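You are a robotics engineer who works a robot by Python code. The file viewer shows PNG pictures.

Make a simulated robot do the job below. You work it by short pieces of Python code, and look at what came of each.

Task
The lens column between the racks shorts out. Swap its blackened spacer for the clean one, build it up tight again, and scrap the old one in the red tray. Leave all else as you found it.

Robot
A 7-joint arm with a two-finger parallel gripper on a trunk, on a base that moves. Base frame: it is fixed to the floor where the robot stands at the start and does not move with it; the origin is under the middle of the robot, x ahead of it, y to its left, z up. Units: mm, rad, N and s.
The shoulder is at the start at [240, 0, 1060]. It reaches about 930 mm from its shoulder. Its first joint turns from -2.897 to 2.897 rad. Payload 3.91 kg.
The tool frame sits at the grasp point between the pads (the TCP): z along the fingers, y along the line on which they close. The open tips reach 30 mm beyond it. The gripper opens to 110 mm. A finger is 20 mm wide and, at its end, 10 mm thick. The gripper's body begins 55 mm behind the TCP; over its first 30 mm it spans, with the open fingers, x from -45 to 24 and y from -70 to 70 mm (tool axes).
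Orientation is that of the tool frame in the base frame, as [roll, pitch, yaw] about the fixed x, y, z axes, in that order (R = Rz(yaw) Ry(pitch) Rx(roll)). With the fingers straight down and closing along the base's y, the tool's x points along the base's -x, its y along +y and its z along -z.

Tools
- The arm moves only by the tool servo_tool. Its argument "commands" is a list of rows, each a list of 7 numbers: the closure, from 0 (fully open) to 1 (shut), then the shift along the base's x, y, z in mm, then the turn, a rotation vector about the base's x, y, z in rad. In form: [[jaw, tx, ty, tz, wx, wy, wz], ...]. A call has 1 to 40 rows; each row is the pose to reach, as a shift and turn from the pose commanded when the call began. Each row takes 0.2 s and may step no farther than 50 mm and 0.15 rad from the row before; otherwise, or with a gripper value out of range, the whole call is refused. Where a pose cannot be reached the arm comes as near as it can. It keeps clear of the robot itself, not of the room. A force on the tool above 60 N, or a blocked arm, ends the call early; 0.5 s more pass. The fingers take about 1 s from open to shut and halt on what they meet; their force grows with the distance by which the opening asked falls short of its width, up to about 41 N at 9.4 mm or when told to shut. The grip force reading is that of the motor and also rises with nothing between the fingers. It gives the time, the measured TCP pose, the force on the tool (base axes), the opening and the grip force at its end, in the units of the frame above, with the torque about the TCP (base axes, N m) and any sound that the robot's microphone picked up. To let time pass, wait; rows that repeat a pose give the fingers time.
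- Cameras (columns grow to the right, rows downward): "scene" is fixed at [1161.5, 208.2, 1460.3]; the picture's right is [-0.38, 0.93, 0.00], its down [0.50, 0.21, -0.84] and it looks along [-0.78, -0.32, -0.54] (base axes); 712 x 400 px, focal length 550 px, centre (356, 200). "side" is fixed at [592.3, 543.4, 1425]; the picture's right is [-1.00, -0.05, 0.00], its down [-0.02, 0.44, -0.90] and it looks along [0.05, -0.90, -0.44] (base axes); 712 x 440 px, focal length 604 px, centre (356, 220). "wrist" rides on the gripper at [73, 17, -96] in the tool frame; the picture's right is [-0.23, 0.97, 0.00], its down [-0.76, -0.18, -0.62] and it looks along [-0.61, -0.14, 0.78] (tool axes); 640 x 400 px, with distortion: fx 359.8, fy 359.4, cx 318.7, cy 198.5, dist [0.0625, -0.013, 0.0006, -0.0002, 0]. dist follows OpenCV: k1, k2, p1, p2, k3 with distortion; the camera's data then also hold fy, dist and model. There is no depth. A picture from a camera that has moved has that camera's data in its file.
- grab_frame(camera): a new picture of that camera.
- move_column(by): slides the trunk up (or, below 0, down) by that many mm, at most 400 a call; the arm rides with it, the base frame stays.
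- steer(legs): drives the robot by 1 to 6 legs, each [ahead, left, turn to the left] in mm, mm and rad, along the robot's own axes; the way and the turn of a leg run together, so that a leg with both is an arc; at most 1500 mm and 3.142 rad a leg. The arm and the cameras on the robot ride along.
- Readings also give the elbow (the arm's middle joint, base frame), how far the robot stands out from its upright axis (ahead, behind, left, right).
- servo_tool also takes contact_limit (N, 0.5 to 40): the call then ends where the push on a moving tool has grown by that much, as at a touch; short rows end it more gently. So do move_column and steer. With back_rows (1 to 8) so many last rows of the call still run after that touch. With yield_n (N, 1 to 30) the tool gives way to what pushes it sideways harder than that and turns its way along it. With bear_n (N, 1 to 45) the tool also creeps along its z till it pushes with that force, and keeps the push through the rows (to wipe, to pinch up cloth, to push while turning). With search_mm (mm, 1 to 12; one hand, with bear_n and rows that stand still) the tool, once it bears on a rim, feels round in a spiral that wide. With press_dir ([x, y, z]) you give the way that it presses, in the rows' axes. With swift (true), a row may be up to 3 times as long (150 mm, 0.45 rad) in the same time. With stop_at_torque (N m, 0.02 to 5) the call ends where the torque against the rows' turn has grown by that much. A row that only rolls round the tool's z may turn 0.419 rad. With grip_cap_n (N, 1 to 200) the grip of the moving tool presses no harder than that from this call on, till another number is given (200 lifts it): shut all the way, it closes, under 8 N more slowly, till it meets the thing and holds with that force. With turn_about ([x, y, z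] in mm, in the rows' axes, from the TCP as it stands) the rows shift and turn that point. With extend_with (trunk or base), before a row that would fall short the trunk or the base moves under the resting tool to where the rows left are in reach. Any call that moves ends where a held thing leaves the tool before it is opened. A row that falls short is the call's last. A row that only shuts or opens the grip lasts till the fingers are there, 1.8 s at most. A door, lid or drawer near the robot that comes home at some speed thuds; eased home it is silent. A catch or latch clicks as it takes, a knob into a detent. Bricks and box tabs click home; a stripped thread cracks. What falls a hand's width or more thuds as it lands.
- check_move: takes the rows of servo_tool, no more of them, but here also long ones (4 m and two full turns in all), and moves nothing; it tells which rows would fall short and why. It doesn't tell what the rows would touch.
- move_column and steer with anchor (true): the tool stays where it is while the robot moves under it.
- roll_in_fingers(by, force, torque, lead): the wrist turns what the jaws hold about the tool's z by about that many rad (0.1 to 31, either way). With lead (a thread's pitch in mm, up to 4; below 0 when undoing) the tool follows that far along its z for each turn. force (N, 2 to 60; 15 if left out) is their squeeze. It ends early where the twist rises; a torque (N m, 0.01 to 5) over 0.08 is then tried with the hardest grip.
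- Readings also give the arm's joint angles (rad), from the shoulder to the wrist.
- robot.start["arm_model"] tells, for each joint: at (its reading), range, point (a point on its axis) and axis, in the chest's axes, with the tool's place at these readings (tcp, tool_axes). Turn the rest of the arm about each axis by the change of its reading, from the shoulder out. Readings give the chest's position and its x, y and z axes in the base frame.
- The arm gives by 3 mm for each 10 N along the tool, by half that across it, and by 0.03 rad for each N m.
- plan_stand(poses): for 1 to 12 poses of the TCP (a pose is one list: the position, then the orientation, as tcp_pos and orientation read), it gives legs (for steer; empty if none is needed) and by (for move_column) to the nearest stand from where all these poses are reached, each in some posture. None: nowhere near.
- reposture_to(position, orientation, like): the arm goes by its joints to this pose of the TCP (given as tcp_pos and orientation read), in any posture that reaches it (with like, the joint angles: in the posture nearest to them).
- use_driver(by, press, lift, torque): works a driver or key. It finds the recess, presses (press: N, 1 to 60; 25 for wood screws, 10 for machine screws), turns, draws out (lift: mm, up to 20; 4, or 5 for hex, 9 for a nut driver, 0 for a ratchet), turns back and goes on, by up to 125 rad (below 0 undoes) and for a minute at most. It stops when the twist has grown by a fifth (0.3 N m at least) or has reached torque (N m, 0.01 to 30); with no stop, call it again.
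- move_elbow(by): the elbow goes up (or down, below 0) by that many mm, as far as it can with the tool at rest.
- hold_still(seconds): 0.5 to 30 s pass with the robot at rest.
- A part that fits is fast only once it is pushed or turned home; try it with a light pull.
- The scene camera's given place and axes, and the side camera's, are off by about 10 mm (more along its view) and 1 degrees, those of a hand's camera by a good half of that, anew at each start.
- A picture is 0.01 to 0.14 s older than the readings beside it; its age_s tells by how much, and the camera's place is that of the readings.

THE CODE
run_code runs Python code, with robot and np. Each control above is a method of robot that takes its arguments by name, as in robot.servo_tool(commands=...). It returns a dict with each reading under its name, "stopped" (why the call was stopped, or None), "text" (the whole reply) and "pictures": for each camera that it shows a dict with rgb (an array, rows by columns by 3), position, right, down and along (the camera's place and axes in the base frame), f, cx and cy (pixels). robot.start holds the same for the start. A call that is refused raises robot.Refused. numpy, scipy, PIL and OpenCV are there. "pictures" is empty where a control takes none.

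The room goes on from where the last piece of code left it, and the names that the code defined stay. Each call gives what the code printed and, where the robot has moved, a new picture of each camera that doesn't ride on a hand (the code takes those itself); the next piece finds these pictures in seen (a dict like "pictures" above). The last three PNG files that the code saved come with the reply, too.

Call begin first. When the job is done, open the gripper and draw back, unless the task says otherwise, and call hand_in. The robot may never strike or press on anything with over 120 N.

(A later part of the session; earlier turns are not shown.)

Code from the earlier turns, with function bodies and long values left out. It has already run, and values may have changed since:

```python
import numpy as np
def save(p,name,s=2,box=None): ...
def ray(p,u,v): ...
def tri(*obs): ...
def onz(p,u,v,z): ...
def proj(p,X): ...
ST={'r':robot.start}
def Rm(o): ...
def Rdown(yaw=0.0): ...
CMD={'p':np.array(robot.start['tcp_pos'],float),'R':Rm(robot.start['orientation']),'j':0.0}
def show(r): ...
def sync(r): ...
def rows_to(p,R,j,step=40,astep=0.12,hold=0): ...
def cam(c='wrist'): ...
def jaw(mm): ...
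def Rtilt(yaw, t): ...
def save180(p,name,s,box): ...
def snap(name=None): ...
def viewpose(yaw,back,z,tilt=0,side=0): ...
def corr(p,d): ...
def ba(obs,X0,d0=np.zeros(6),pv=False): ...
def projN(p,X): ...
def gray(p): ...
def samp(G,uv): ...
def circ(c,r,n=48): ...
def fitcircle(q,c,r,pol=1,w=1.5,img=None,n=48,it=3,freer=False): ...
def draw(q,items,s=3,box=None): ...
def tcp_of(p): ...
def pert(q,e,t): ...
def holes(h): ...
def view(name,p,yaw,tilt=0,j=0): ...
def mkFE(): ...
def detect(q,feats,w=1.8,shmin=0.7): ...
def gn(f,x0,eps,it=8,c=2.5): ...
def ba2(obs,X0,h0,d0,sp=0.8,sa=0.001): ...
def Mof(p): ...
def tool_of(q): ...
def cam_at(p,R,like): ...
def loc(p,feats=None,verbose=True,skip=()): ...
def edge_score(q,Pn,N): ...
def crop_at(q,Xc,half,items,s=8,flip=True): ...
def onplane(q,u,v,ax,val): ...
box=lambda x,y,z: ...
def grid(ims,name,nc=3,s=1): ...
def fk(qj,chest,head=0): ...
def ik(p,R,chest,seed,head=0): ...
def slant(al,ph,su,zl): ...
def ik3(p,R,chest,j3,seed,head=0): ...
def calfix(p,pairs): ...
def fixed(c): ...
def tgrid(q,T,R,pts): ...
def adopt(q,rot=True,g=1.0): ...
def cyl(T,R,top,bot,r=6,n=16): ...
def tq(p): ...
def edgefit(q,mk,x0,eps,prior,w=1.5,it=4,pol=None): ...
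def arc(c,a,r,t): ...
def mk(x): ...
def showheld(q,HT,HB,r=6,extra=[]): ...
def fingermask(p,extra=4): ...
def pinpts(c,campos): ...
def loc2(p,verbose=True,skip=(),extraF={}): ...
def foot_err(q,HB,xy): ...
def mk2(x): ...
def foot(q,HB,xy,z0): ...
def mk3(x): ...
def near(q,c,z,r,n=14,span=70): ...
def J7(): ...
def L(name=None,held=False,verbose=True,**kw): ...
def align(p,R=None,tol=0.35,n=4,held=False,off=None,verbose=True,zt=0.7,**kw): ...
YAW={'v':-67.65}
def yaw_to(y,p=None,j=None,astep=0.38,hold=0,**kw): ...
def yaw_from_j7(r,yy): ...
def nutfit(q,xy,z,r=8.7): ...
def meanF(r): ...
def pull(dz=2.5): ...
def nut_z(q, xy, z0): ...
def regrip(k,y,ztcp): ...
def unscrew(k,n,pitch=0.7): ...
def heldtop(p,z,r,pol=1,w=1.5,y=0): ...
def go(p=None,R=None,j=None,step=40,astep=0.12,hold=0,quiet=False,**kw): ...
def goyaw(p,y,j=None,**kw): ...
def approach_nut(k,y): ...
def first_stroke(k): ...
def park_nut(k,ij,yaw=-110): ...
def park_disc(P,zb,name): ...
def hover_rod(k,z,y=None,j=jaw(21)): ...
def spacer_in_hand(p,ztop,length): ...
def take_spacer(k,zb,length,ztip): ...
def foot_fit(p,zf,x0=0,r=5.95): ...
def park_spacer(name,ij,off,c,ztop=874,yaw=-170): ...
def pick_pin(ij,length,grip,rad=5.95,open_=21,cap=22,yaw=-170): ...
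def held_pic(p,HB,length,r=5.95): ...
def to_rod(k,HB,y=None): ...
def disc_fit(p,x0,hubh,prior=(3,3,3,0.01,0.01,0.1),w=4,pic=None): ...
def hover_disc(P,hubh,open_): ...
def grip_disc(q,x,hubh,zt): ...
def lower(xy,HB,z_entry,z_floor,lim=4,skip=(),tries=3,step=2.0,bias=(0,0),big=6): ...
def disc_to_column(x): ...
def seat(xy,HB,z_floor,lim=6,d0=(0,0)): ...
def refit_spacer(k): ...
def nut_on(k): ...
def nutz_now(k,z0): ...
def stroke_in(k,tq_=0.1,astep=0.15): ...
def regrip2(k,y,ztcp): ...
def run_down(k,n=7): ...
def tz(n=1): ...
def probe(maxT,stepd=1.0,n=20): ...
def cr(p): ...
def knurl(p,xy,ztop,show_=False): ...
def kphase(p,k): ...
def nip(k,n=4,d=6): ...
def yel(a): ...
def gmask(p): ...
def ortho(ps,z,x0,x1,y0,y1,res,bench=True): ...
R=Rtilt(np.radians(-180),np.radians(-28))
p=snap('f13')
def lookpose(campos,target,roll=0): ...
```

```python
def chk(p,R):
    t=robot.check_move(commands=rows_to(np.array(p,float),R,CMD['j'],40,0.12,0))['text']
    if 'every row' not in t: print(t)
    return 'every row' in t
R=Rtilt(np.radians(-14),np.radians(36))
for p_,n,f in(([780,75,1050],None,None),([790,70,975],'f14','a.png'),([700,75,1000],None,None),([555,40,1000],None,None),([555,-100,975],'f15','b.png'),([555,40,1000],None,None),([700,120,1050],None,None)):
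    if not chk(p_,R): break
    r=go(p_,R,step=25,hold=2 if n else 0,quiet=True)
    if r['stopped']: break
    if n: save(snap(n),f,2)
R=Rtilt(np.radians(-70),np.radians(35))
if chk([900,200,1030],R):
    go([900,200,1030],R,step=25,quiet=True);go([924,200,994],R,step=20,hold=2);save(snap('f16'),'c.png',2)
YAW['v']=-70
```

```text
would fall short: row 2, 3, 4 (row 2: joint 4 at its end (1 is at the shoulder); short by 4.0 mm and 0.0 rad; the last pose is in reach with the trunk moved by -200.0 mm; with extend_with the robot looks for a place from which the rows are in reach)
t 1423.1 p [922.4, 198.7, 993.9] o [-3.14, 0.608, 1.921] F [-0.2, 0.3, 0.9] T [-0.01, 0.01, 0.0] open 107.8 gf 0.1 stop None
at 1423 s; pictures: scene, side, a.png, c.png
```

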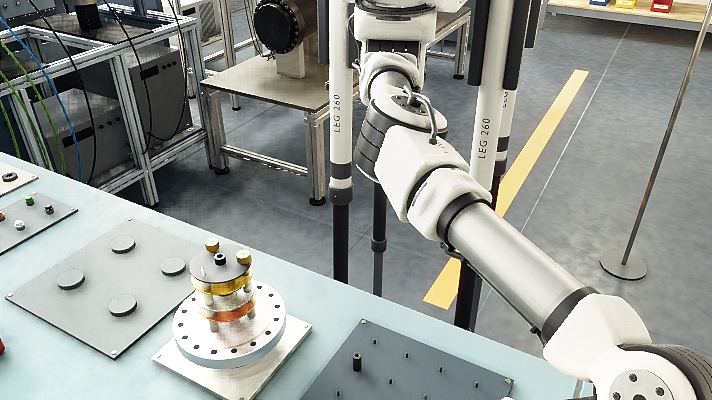

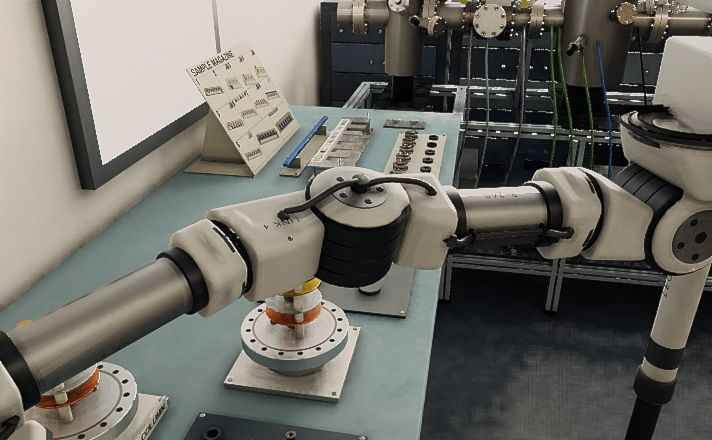

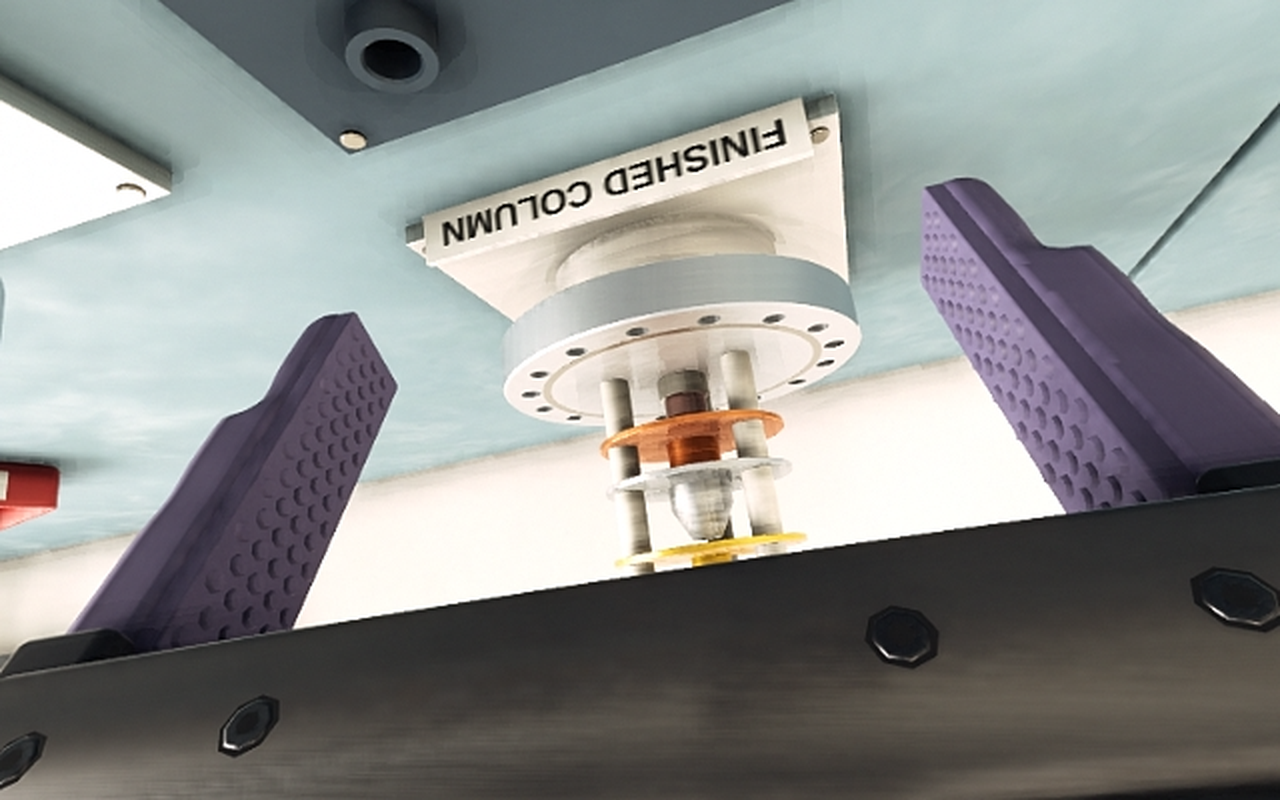

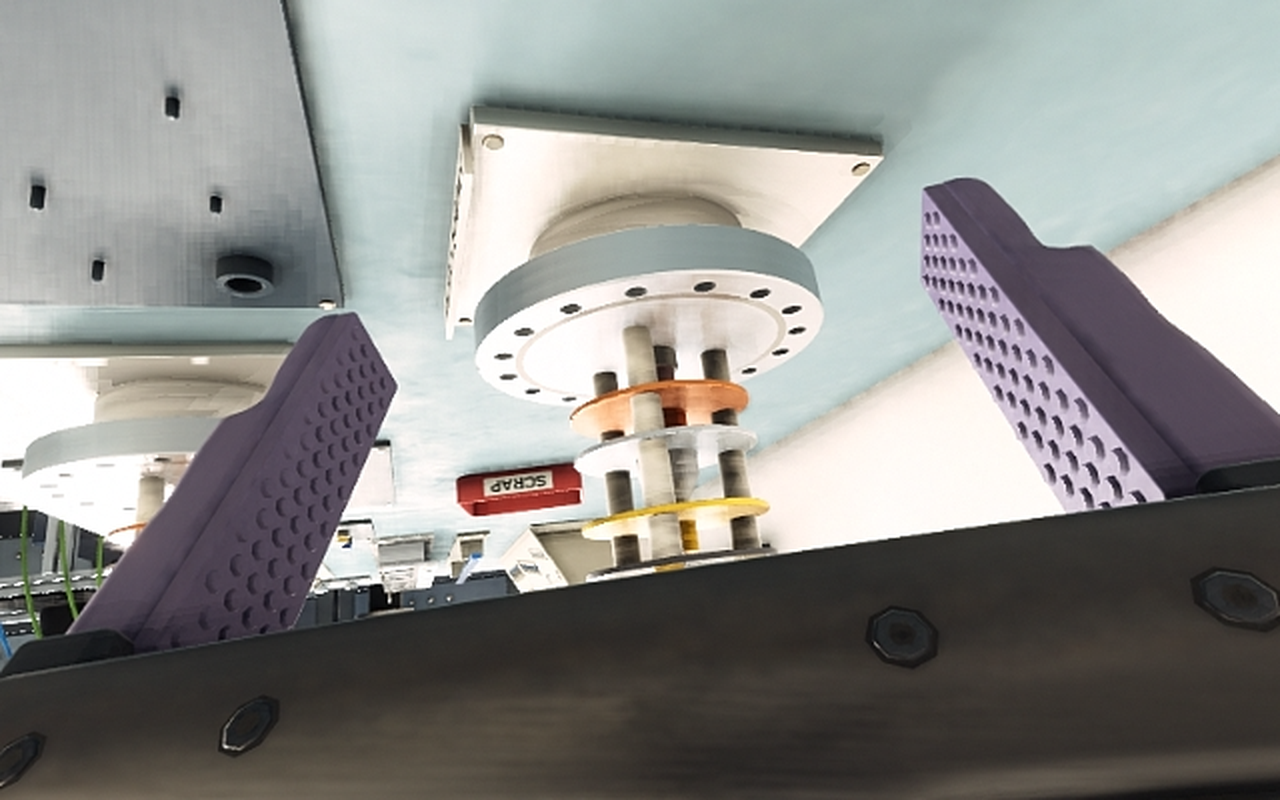

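```python
print(ST['r']['elbow'],ST['r']['joint angles'])
r=go([900,200,1150],step=25,quiet=True);print(r['elbow'],r['joint angles'])
r=go([820,200,1180],Rdown(np.radians(-70)),step=25,hold=1,quiet=True);print(r['elbow'],r['joint angles'])
r=goyaw([820,200,1180],-200,hold=1,quiet=True);print(r['elbow'],r['joint angles'])
R=Rtilt(np.radians(-262),np.radians(18))
if chk([850,300,1170],R):
    r=go([850,300,1170],R,step=25,hold=2);print(r['elbow'],r['joint angles']);save(snap('f17'),'a.png',2);YAW['v']=-262
```

```text
[628.4, 51.3, 1179.1] [-0.25, 1.7, -1.848, 0.674, -1.799, 1.808, -1.077]
[611.0, 54.0, 1254.1] [-0.269, 1.915, -1.805, 0.639, -1.745, 1.988, -1.192]
[627.9, -86.8, 1263.4] [0.147, 1.904, -1.363, 1.166, -1.332, 1.88, -0.829]
[614.6, -86.2, 1298.5] [0.159, 2.025, -1.543, 1.161, -1.161, 1.77, 1.398]
t 1432.2 p [848.7, 299.9, 1169.7] o [3.138, 0.313, -1.435] F [-0.6, -0.1, -1.3] T [0.02, 0.02, -0.03] open 107.8 gf 0.1 stop None
[621.6, -22.2, 1275.5] [-0.042, 1.96, -1.611, 0.862, -1.026, 1.569, 2.386]
at 1432 s; pictures: scene, side, a.png
```

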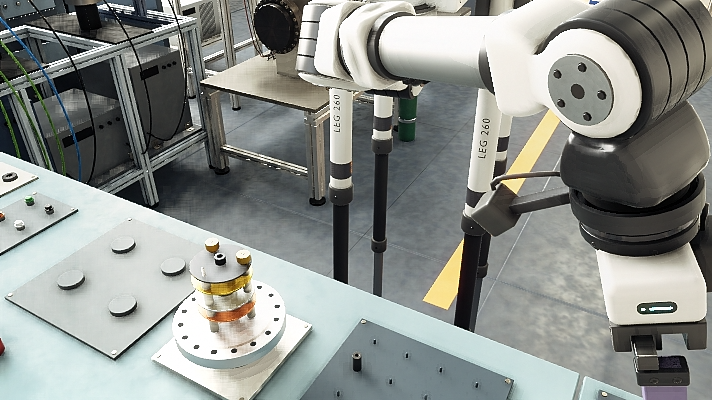

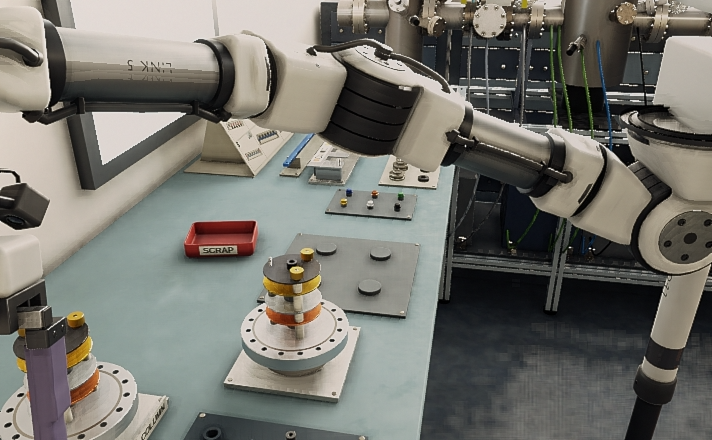

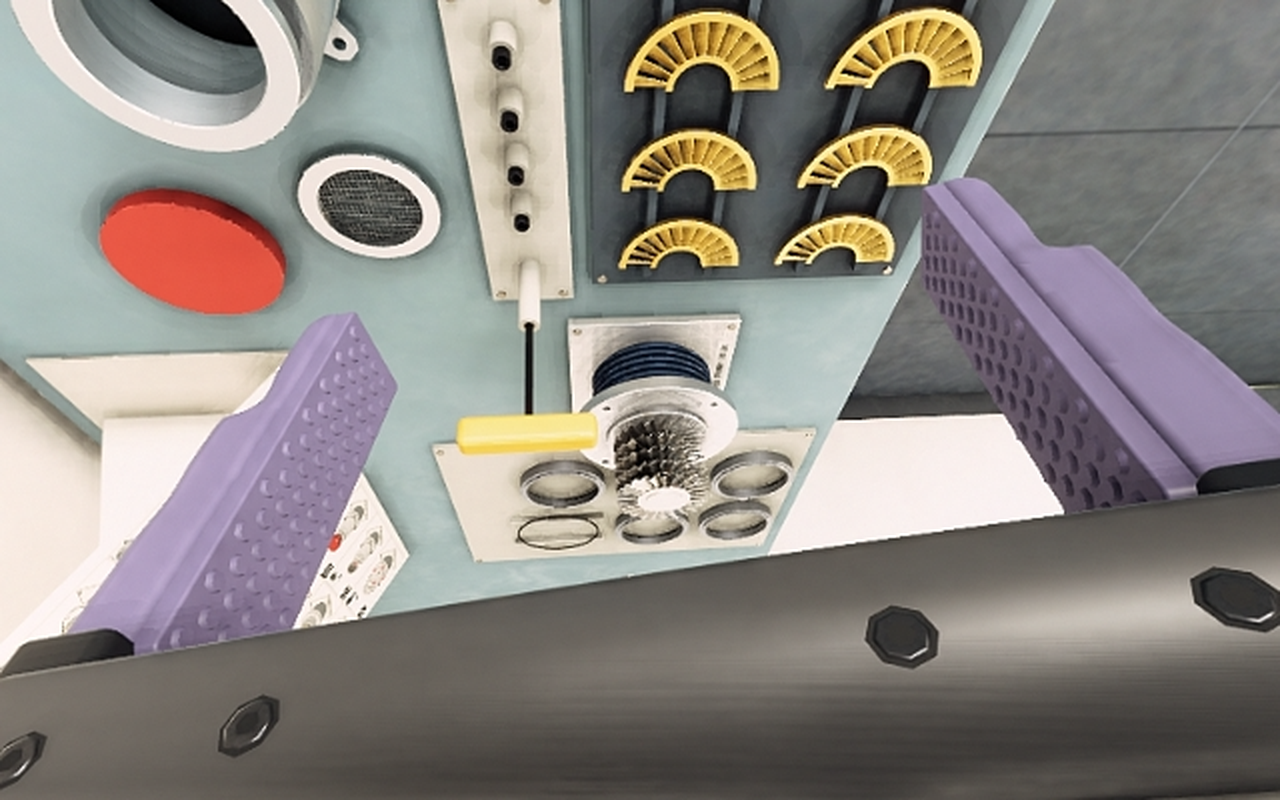

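```python
r=go([820,100,1180],Rdown(np.radians(-262)),step=30,quiet=True)
r=go([780,-330,1180],step=40,quiet=True);print(r['elbow'],r['joint angles']);save(snap('f18'),'a.png',2)
R=Rtilt(np.radians(-262),np.radians(25))
if chk([740,-330,1000],R):
    r=go([740,-330,1100],R,step=25,quiet=True);print(r['elbow'])
    r=go([740,-330,1000],R,step=20,hold=2);print(r['elbow'],r['joint angles']);save(snap('f19'),'b.png',2)
    R=Rtilt(np.radians(-285),np.radians(25))
    if chk([890,-200,1010],R):
        r=go([890,-330,1010],R,step=25,quiet=True);print(r['elbow'])
        r=go([890,-250,1010],R,step=20,hold=2);print(r['elbow'],r['joint angles']);save(snap('f20'),'c.png',2);YAW['v']=-285
```

```text
[437.0, -373.5, 1271.7] [1.215, 1.918, -1.337, 1.349, -1.264, 1.862, 1.649]
[398.2, -408.5, 1211.3]
t 1439.6 p [738.4, -331.8, 999.0] o [3.138, 0.436, -1.435] F [0.6, 0.2, 0.2] T [-0.02, 0.01, -0.03] open 107.8 gf 0.0 stop None
[388.8, -415.6, 1161.3] [1.382, 1.623, -1.515, 1.48, -1.087, 1.646, 1.559]
[514.1, -352.5, 1174.4]
t 1442.9 p [887.2, -250.2, 1008.6] o [3.14, 0.434, -1.834] F [0.4, -0.5, 0.2] T [0.05, 0.02, -0.01] open 107.8 gf 0.0 stop None
[506.7, -356.2, 1177.6] [1.021, 1.662, -1.552, 1.189, -1.098, 1.447, 1.984]
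at 1443 s; pictures: scene, side, a.png, b.png, c.png
```

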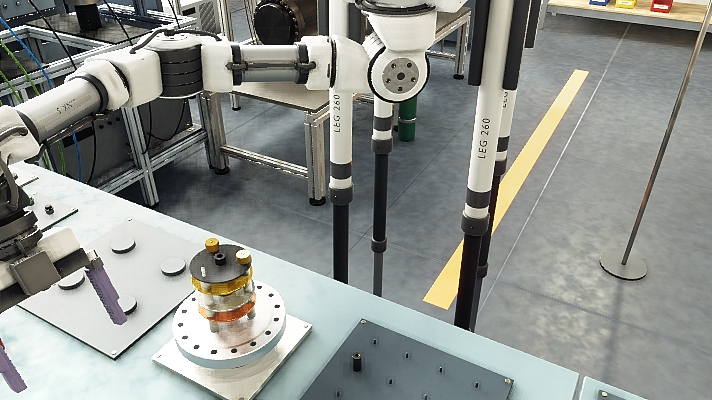

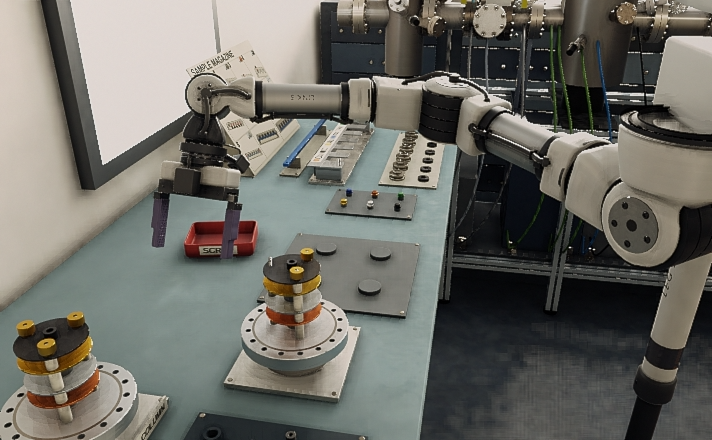

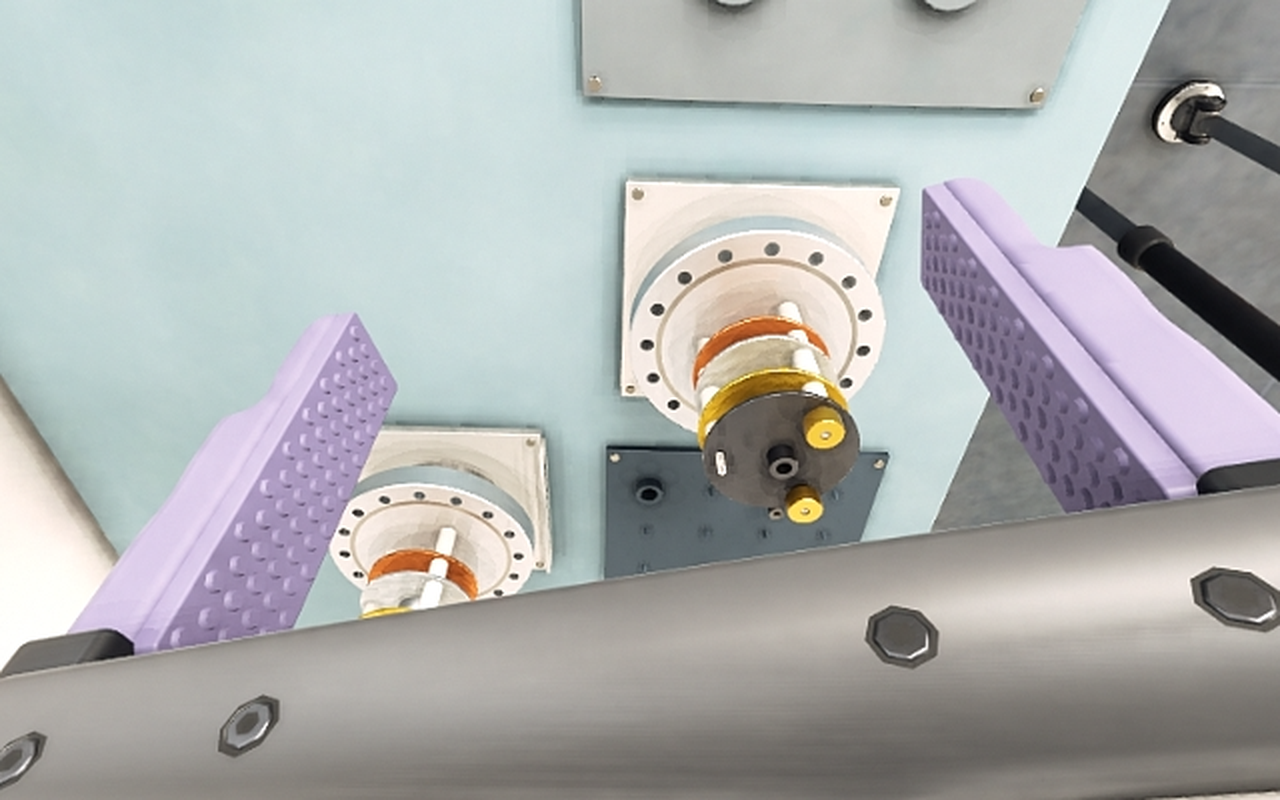

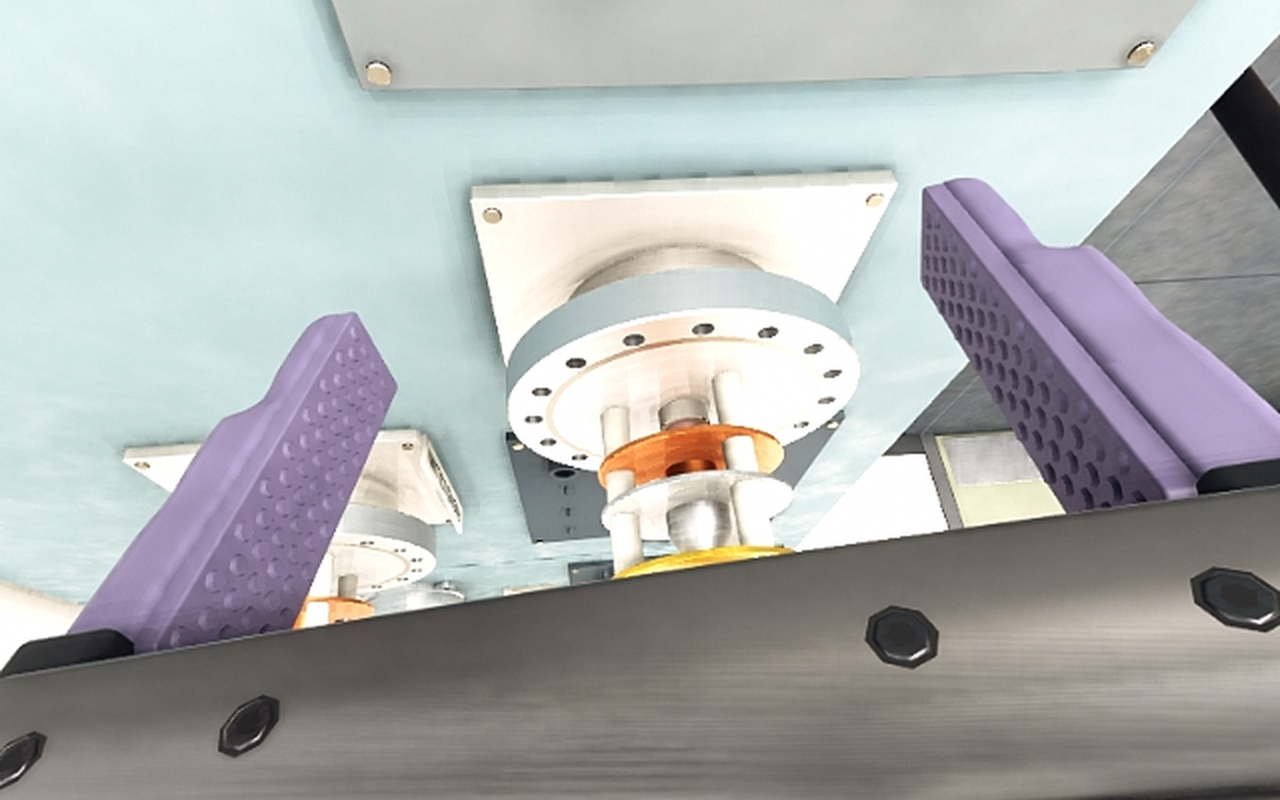

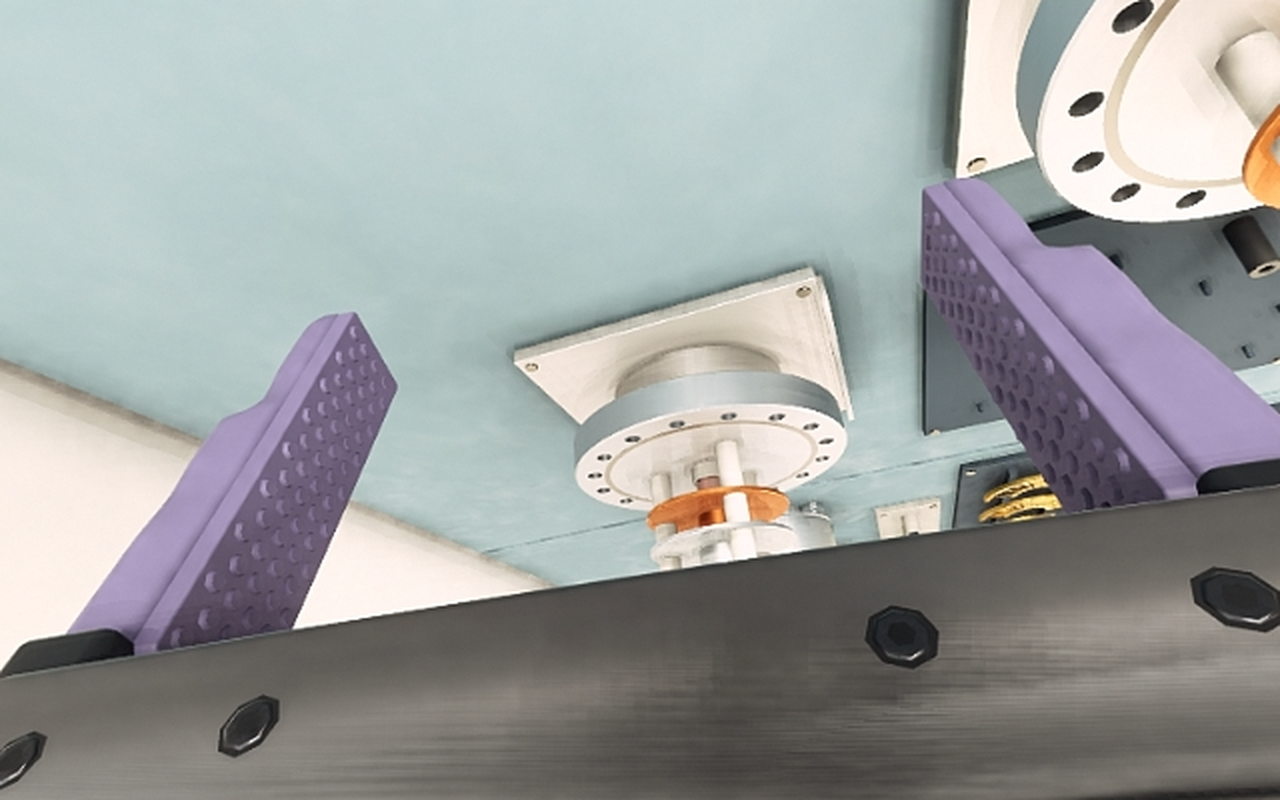

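```python
r=go([870,-270,1150],step=25,quiet=True);r=go([820,-250,1180],Rdown(np.radians(-270)),quiet=True);YAW['v']=-270
r=goyaw([780,-150,1180],-180,quiet=True);r=goyaw([700,100,1180],-90,quiet=True);r=goyaw([450,260,1150],7,quiet=True);print(r['elbow'],r['joint angles'])
for z in(1050,950,880,820):
    if not chk([420,280,z],CMD['R']): break
    r=go([420,280,z],step=25,hold=1,quiet=True);print(z,r['elbow'],r['joint angles'],r['contact_force'])
    if r['stopped'] or (r['elbow'][0]>520 and r['elbow'][2]<1020): break
save(snap('f21'),'a.png',2)
```

```text
[631.6, -39.6, 1255.7] [0.002, 1.862, -1.122, 2.094, -1.084, 1.791, -1.056]
1050 [639.3, -7.1, 1223.6] [-0.08, 1.775, -1.342, 2.204, -1.271, 1.63, -0.949] [-1.0, 0.2, -0.3]
950 [645.3, -5.0, 1174.4] [-0.093, 1.667, -1.583, 2.257, -1.504, 1.501, -0.922] [0.2, -0.7, -0.7]
880 [644.6, 3.2, 1143.4] [-0.11, 1.59, -1.752, 2.248, -1.67, 1.417, -0.904] [0.5, -0.8, 0.4]
820 [640.7, 8.0, 1114.0] [-0.126, 1.52, -1.888, 2.204, -1.805, 1.347, -0.902] [-0.7, -0.5, -0.4]
at 1461 s; pictures: scene, side, a.png
```

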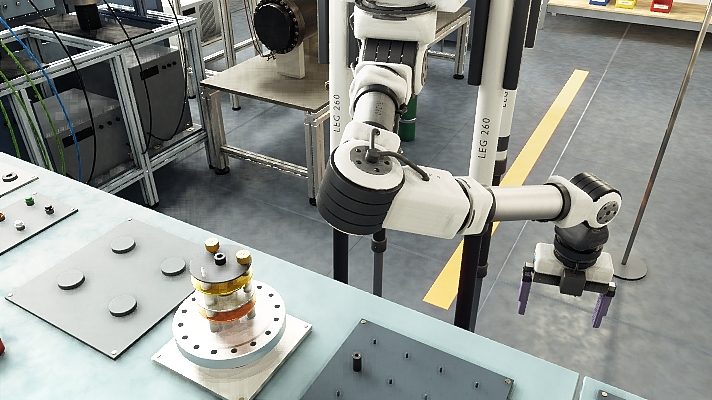

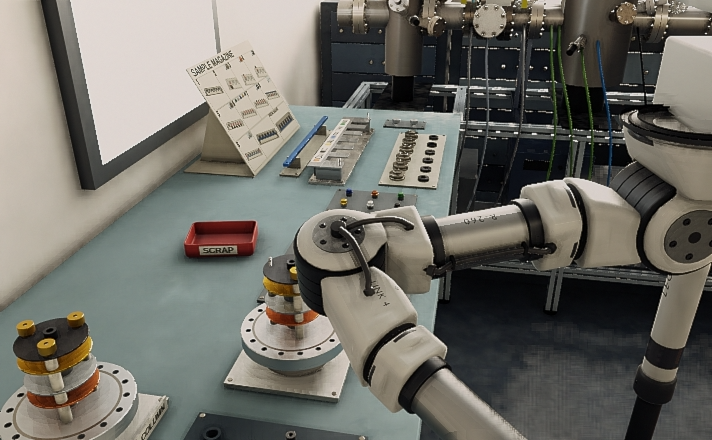

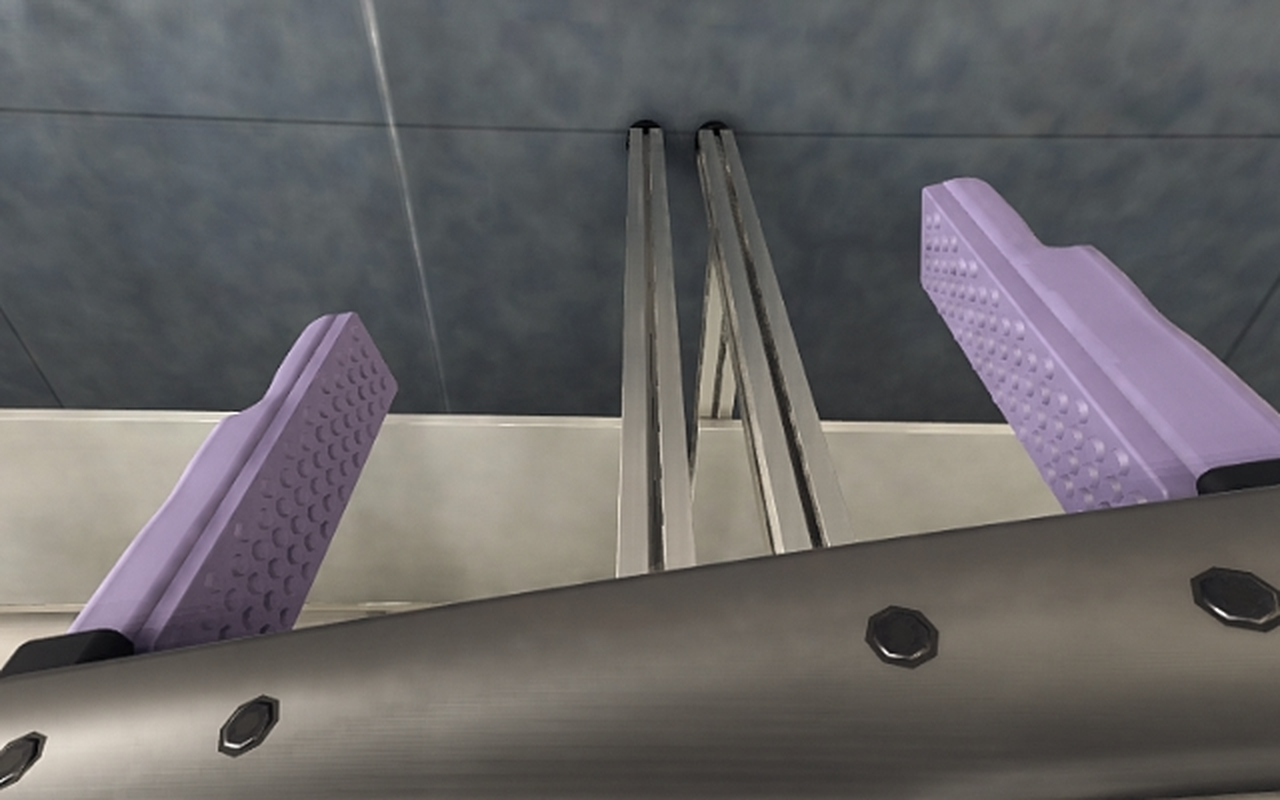

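```python
def view(p_,y,t,n,f=None):
    R=Rtilt(np.radians(y),np.radians(t))
    if not chk(p_,R): return None
    r=go(p_,R,step=25,astep=0.12,hold=2,quiet=True);YAW['v']=y;print(n,r['elbow'],r['joint angles'][6],r['stopped'])
    p=snap(n)
    if f: save(p,f,2)
    return p
view([430,280,830],-40,15,'f22','a.png');view([430,280,830],7,15,'f23','b.png');view([430,280,830],55,15,'f24','c.png')
```

```text
f22 [628.7, 54.2, 1109.5] -0.023 None
f23 [632.4, 47.2, 1148.2] -0.702 None
f24 [637.0, 15.5, 1182.4] -1.477 None
at 1467 s; pictures: scene, side, a.png, b.png, c.png
```

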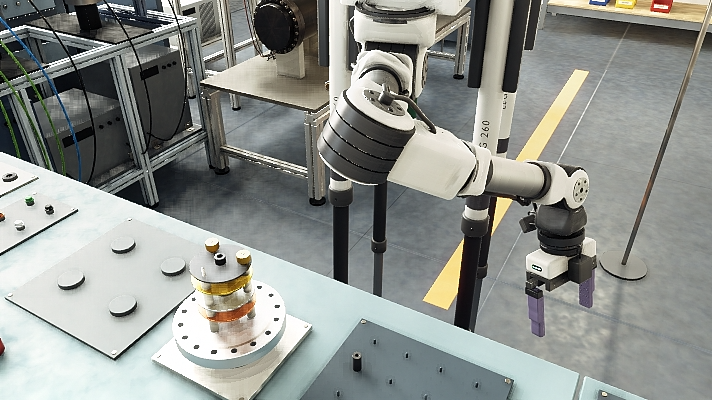

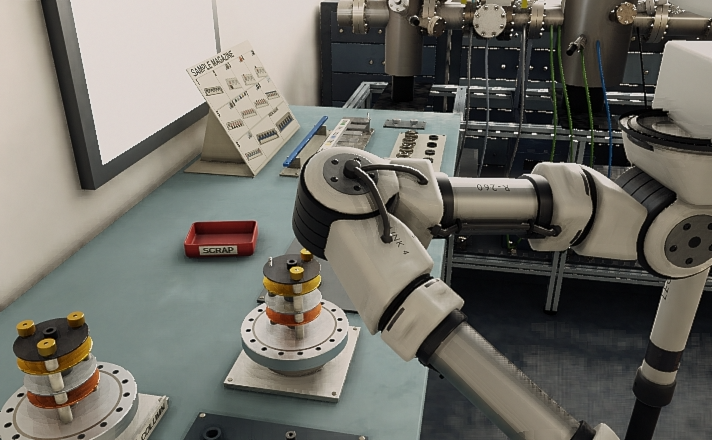

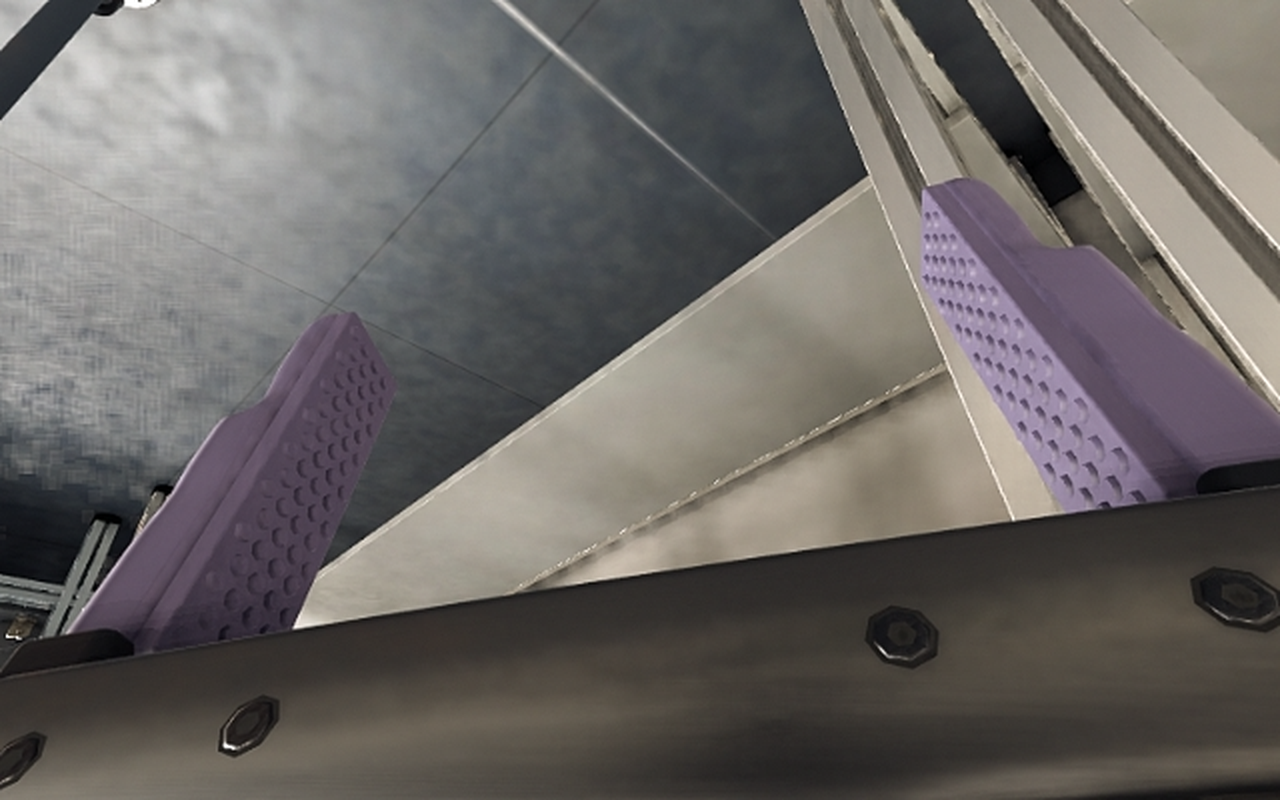

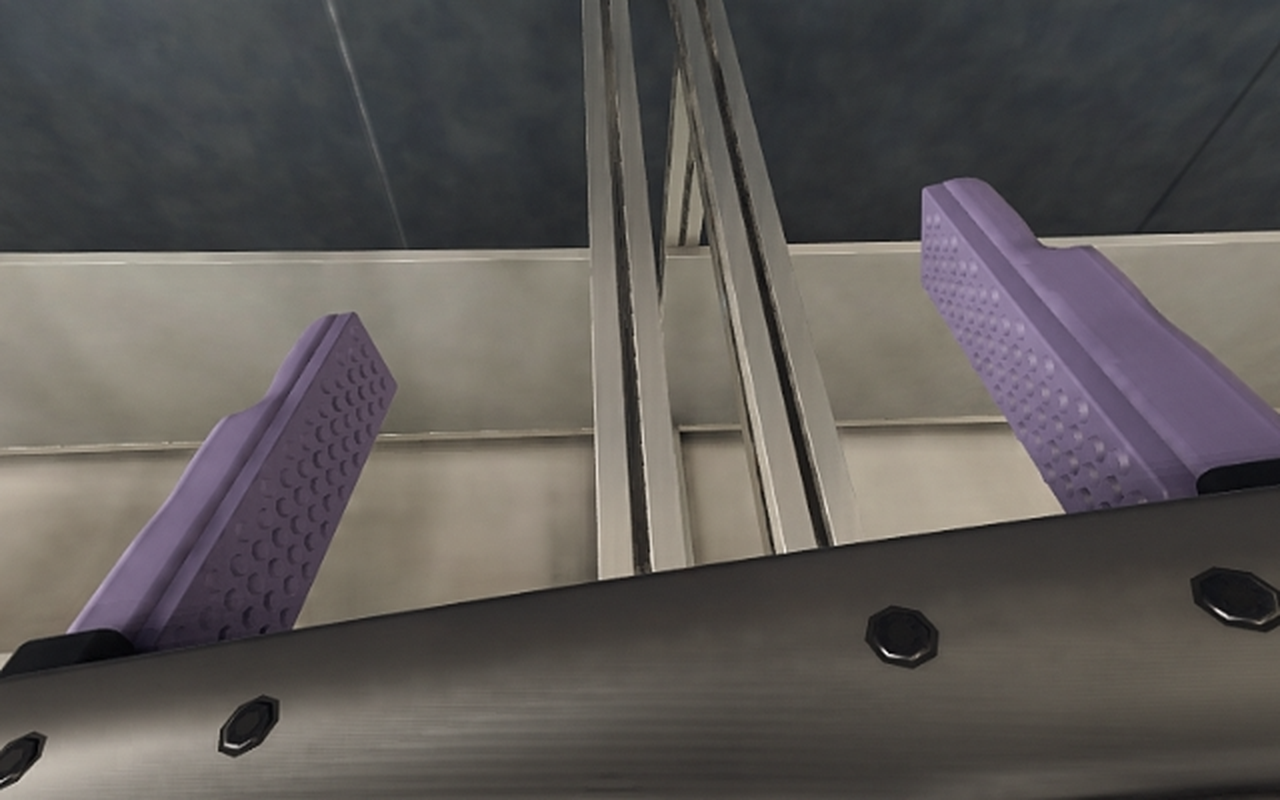

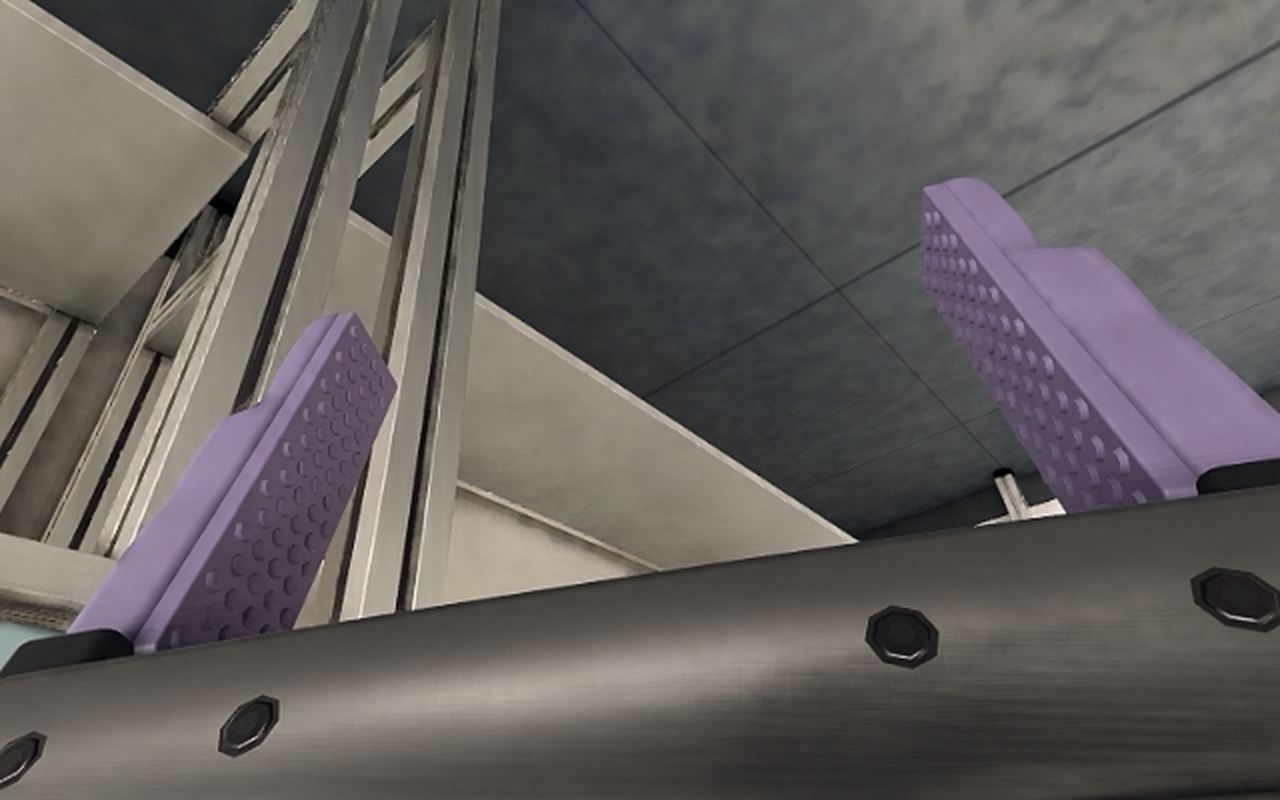

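```python
view([420,300,950],95,28,'f25','a.png');view([400,300,980],135,28,'f26','b.png')
```

```text
f25 [634.2, -71.3, 1252.7] -2.274 None
would fall short: row 5, 6 (row 5: joint 7 at its end (1 is at the shoulder); short by 5.0 mm and 0.122 rad; another posture of the arm reaches the last pose; with extend_with the robot looks for a place from which the rows are in reach)
at 1469 s; pictures: scene, side, a.png
```

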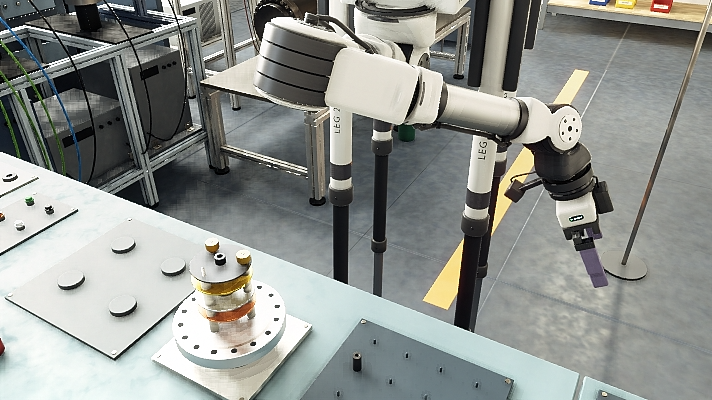

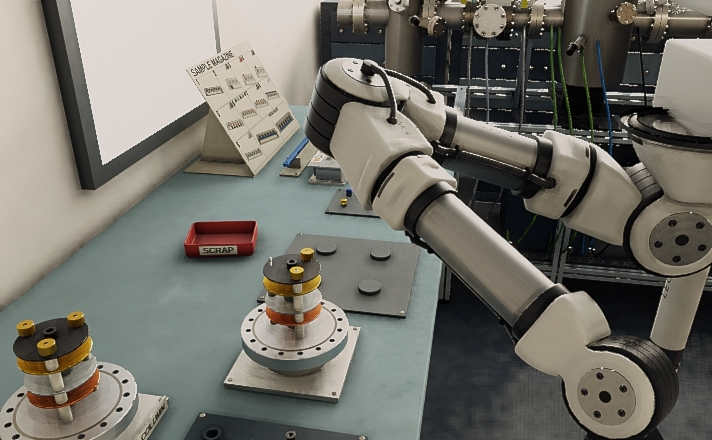

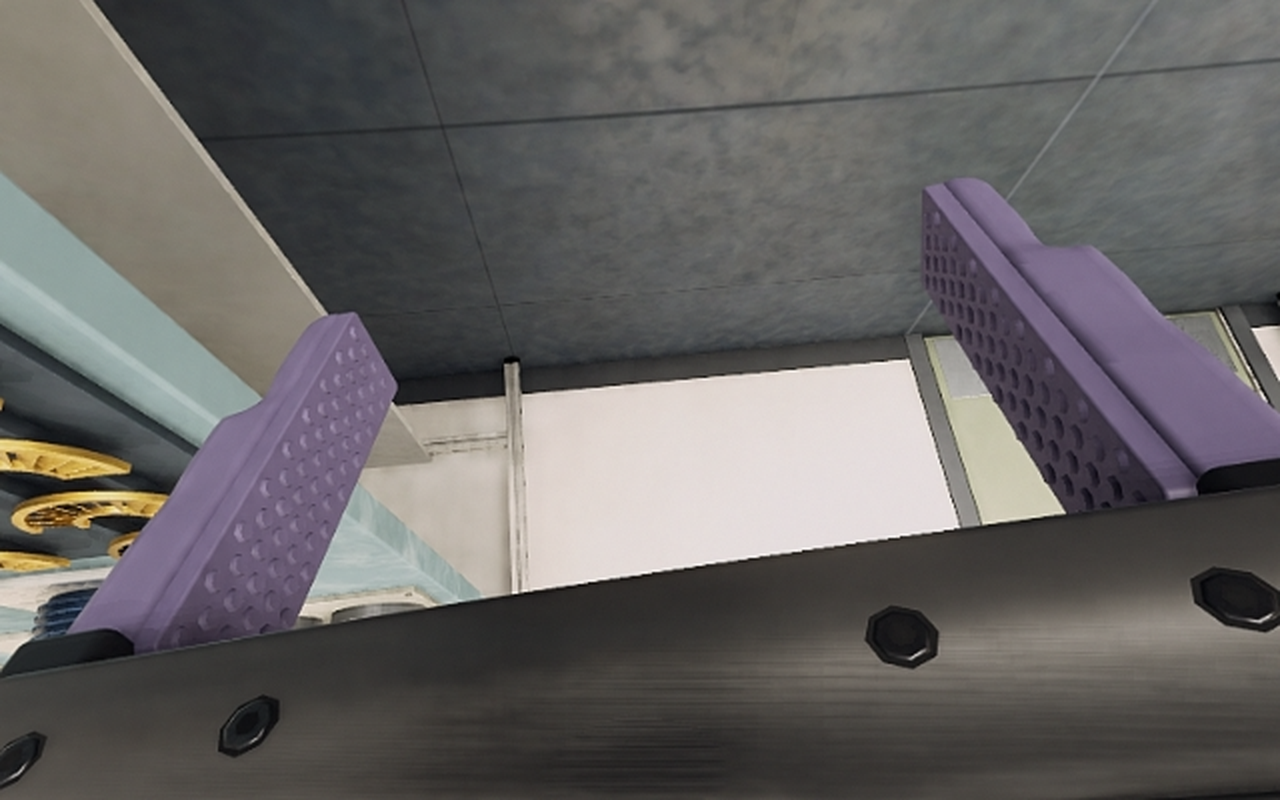

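```python
go([440,300,1080],Rdown(np.radians(95)),step=25,quiet=True);goyaw([440,300,1080],-225,quiet=True)
view([400,330,1080],-222,28,'f26','a.png');view([400,330,1080],-178,28,'f27','b.png');view([400,330,1080],-135,28,'f28','c.png')
```

```text
f26 [642.9, -44.5, 1205.8] 2.89 None
f27 [641.3, 17.1, 1163.4] 2.126 None
f28 [613.4, 68.1, 1214.9] 1.386 None
at 1483 s; pictures: scene, side, a.png, b.png, c.png
```

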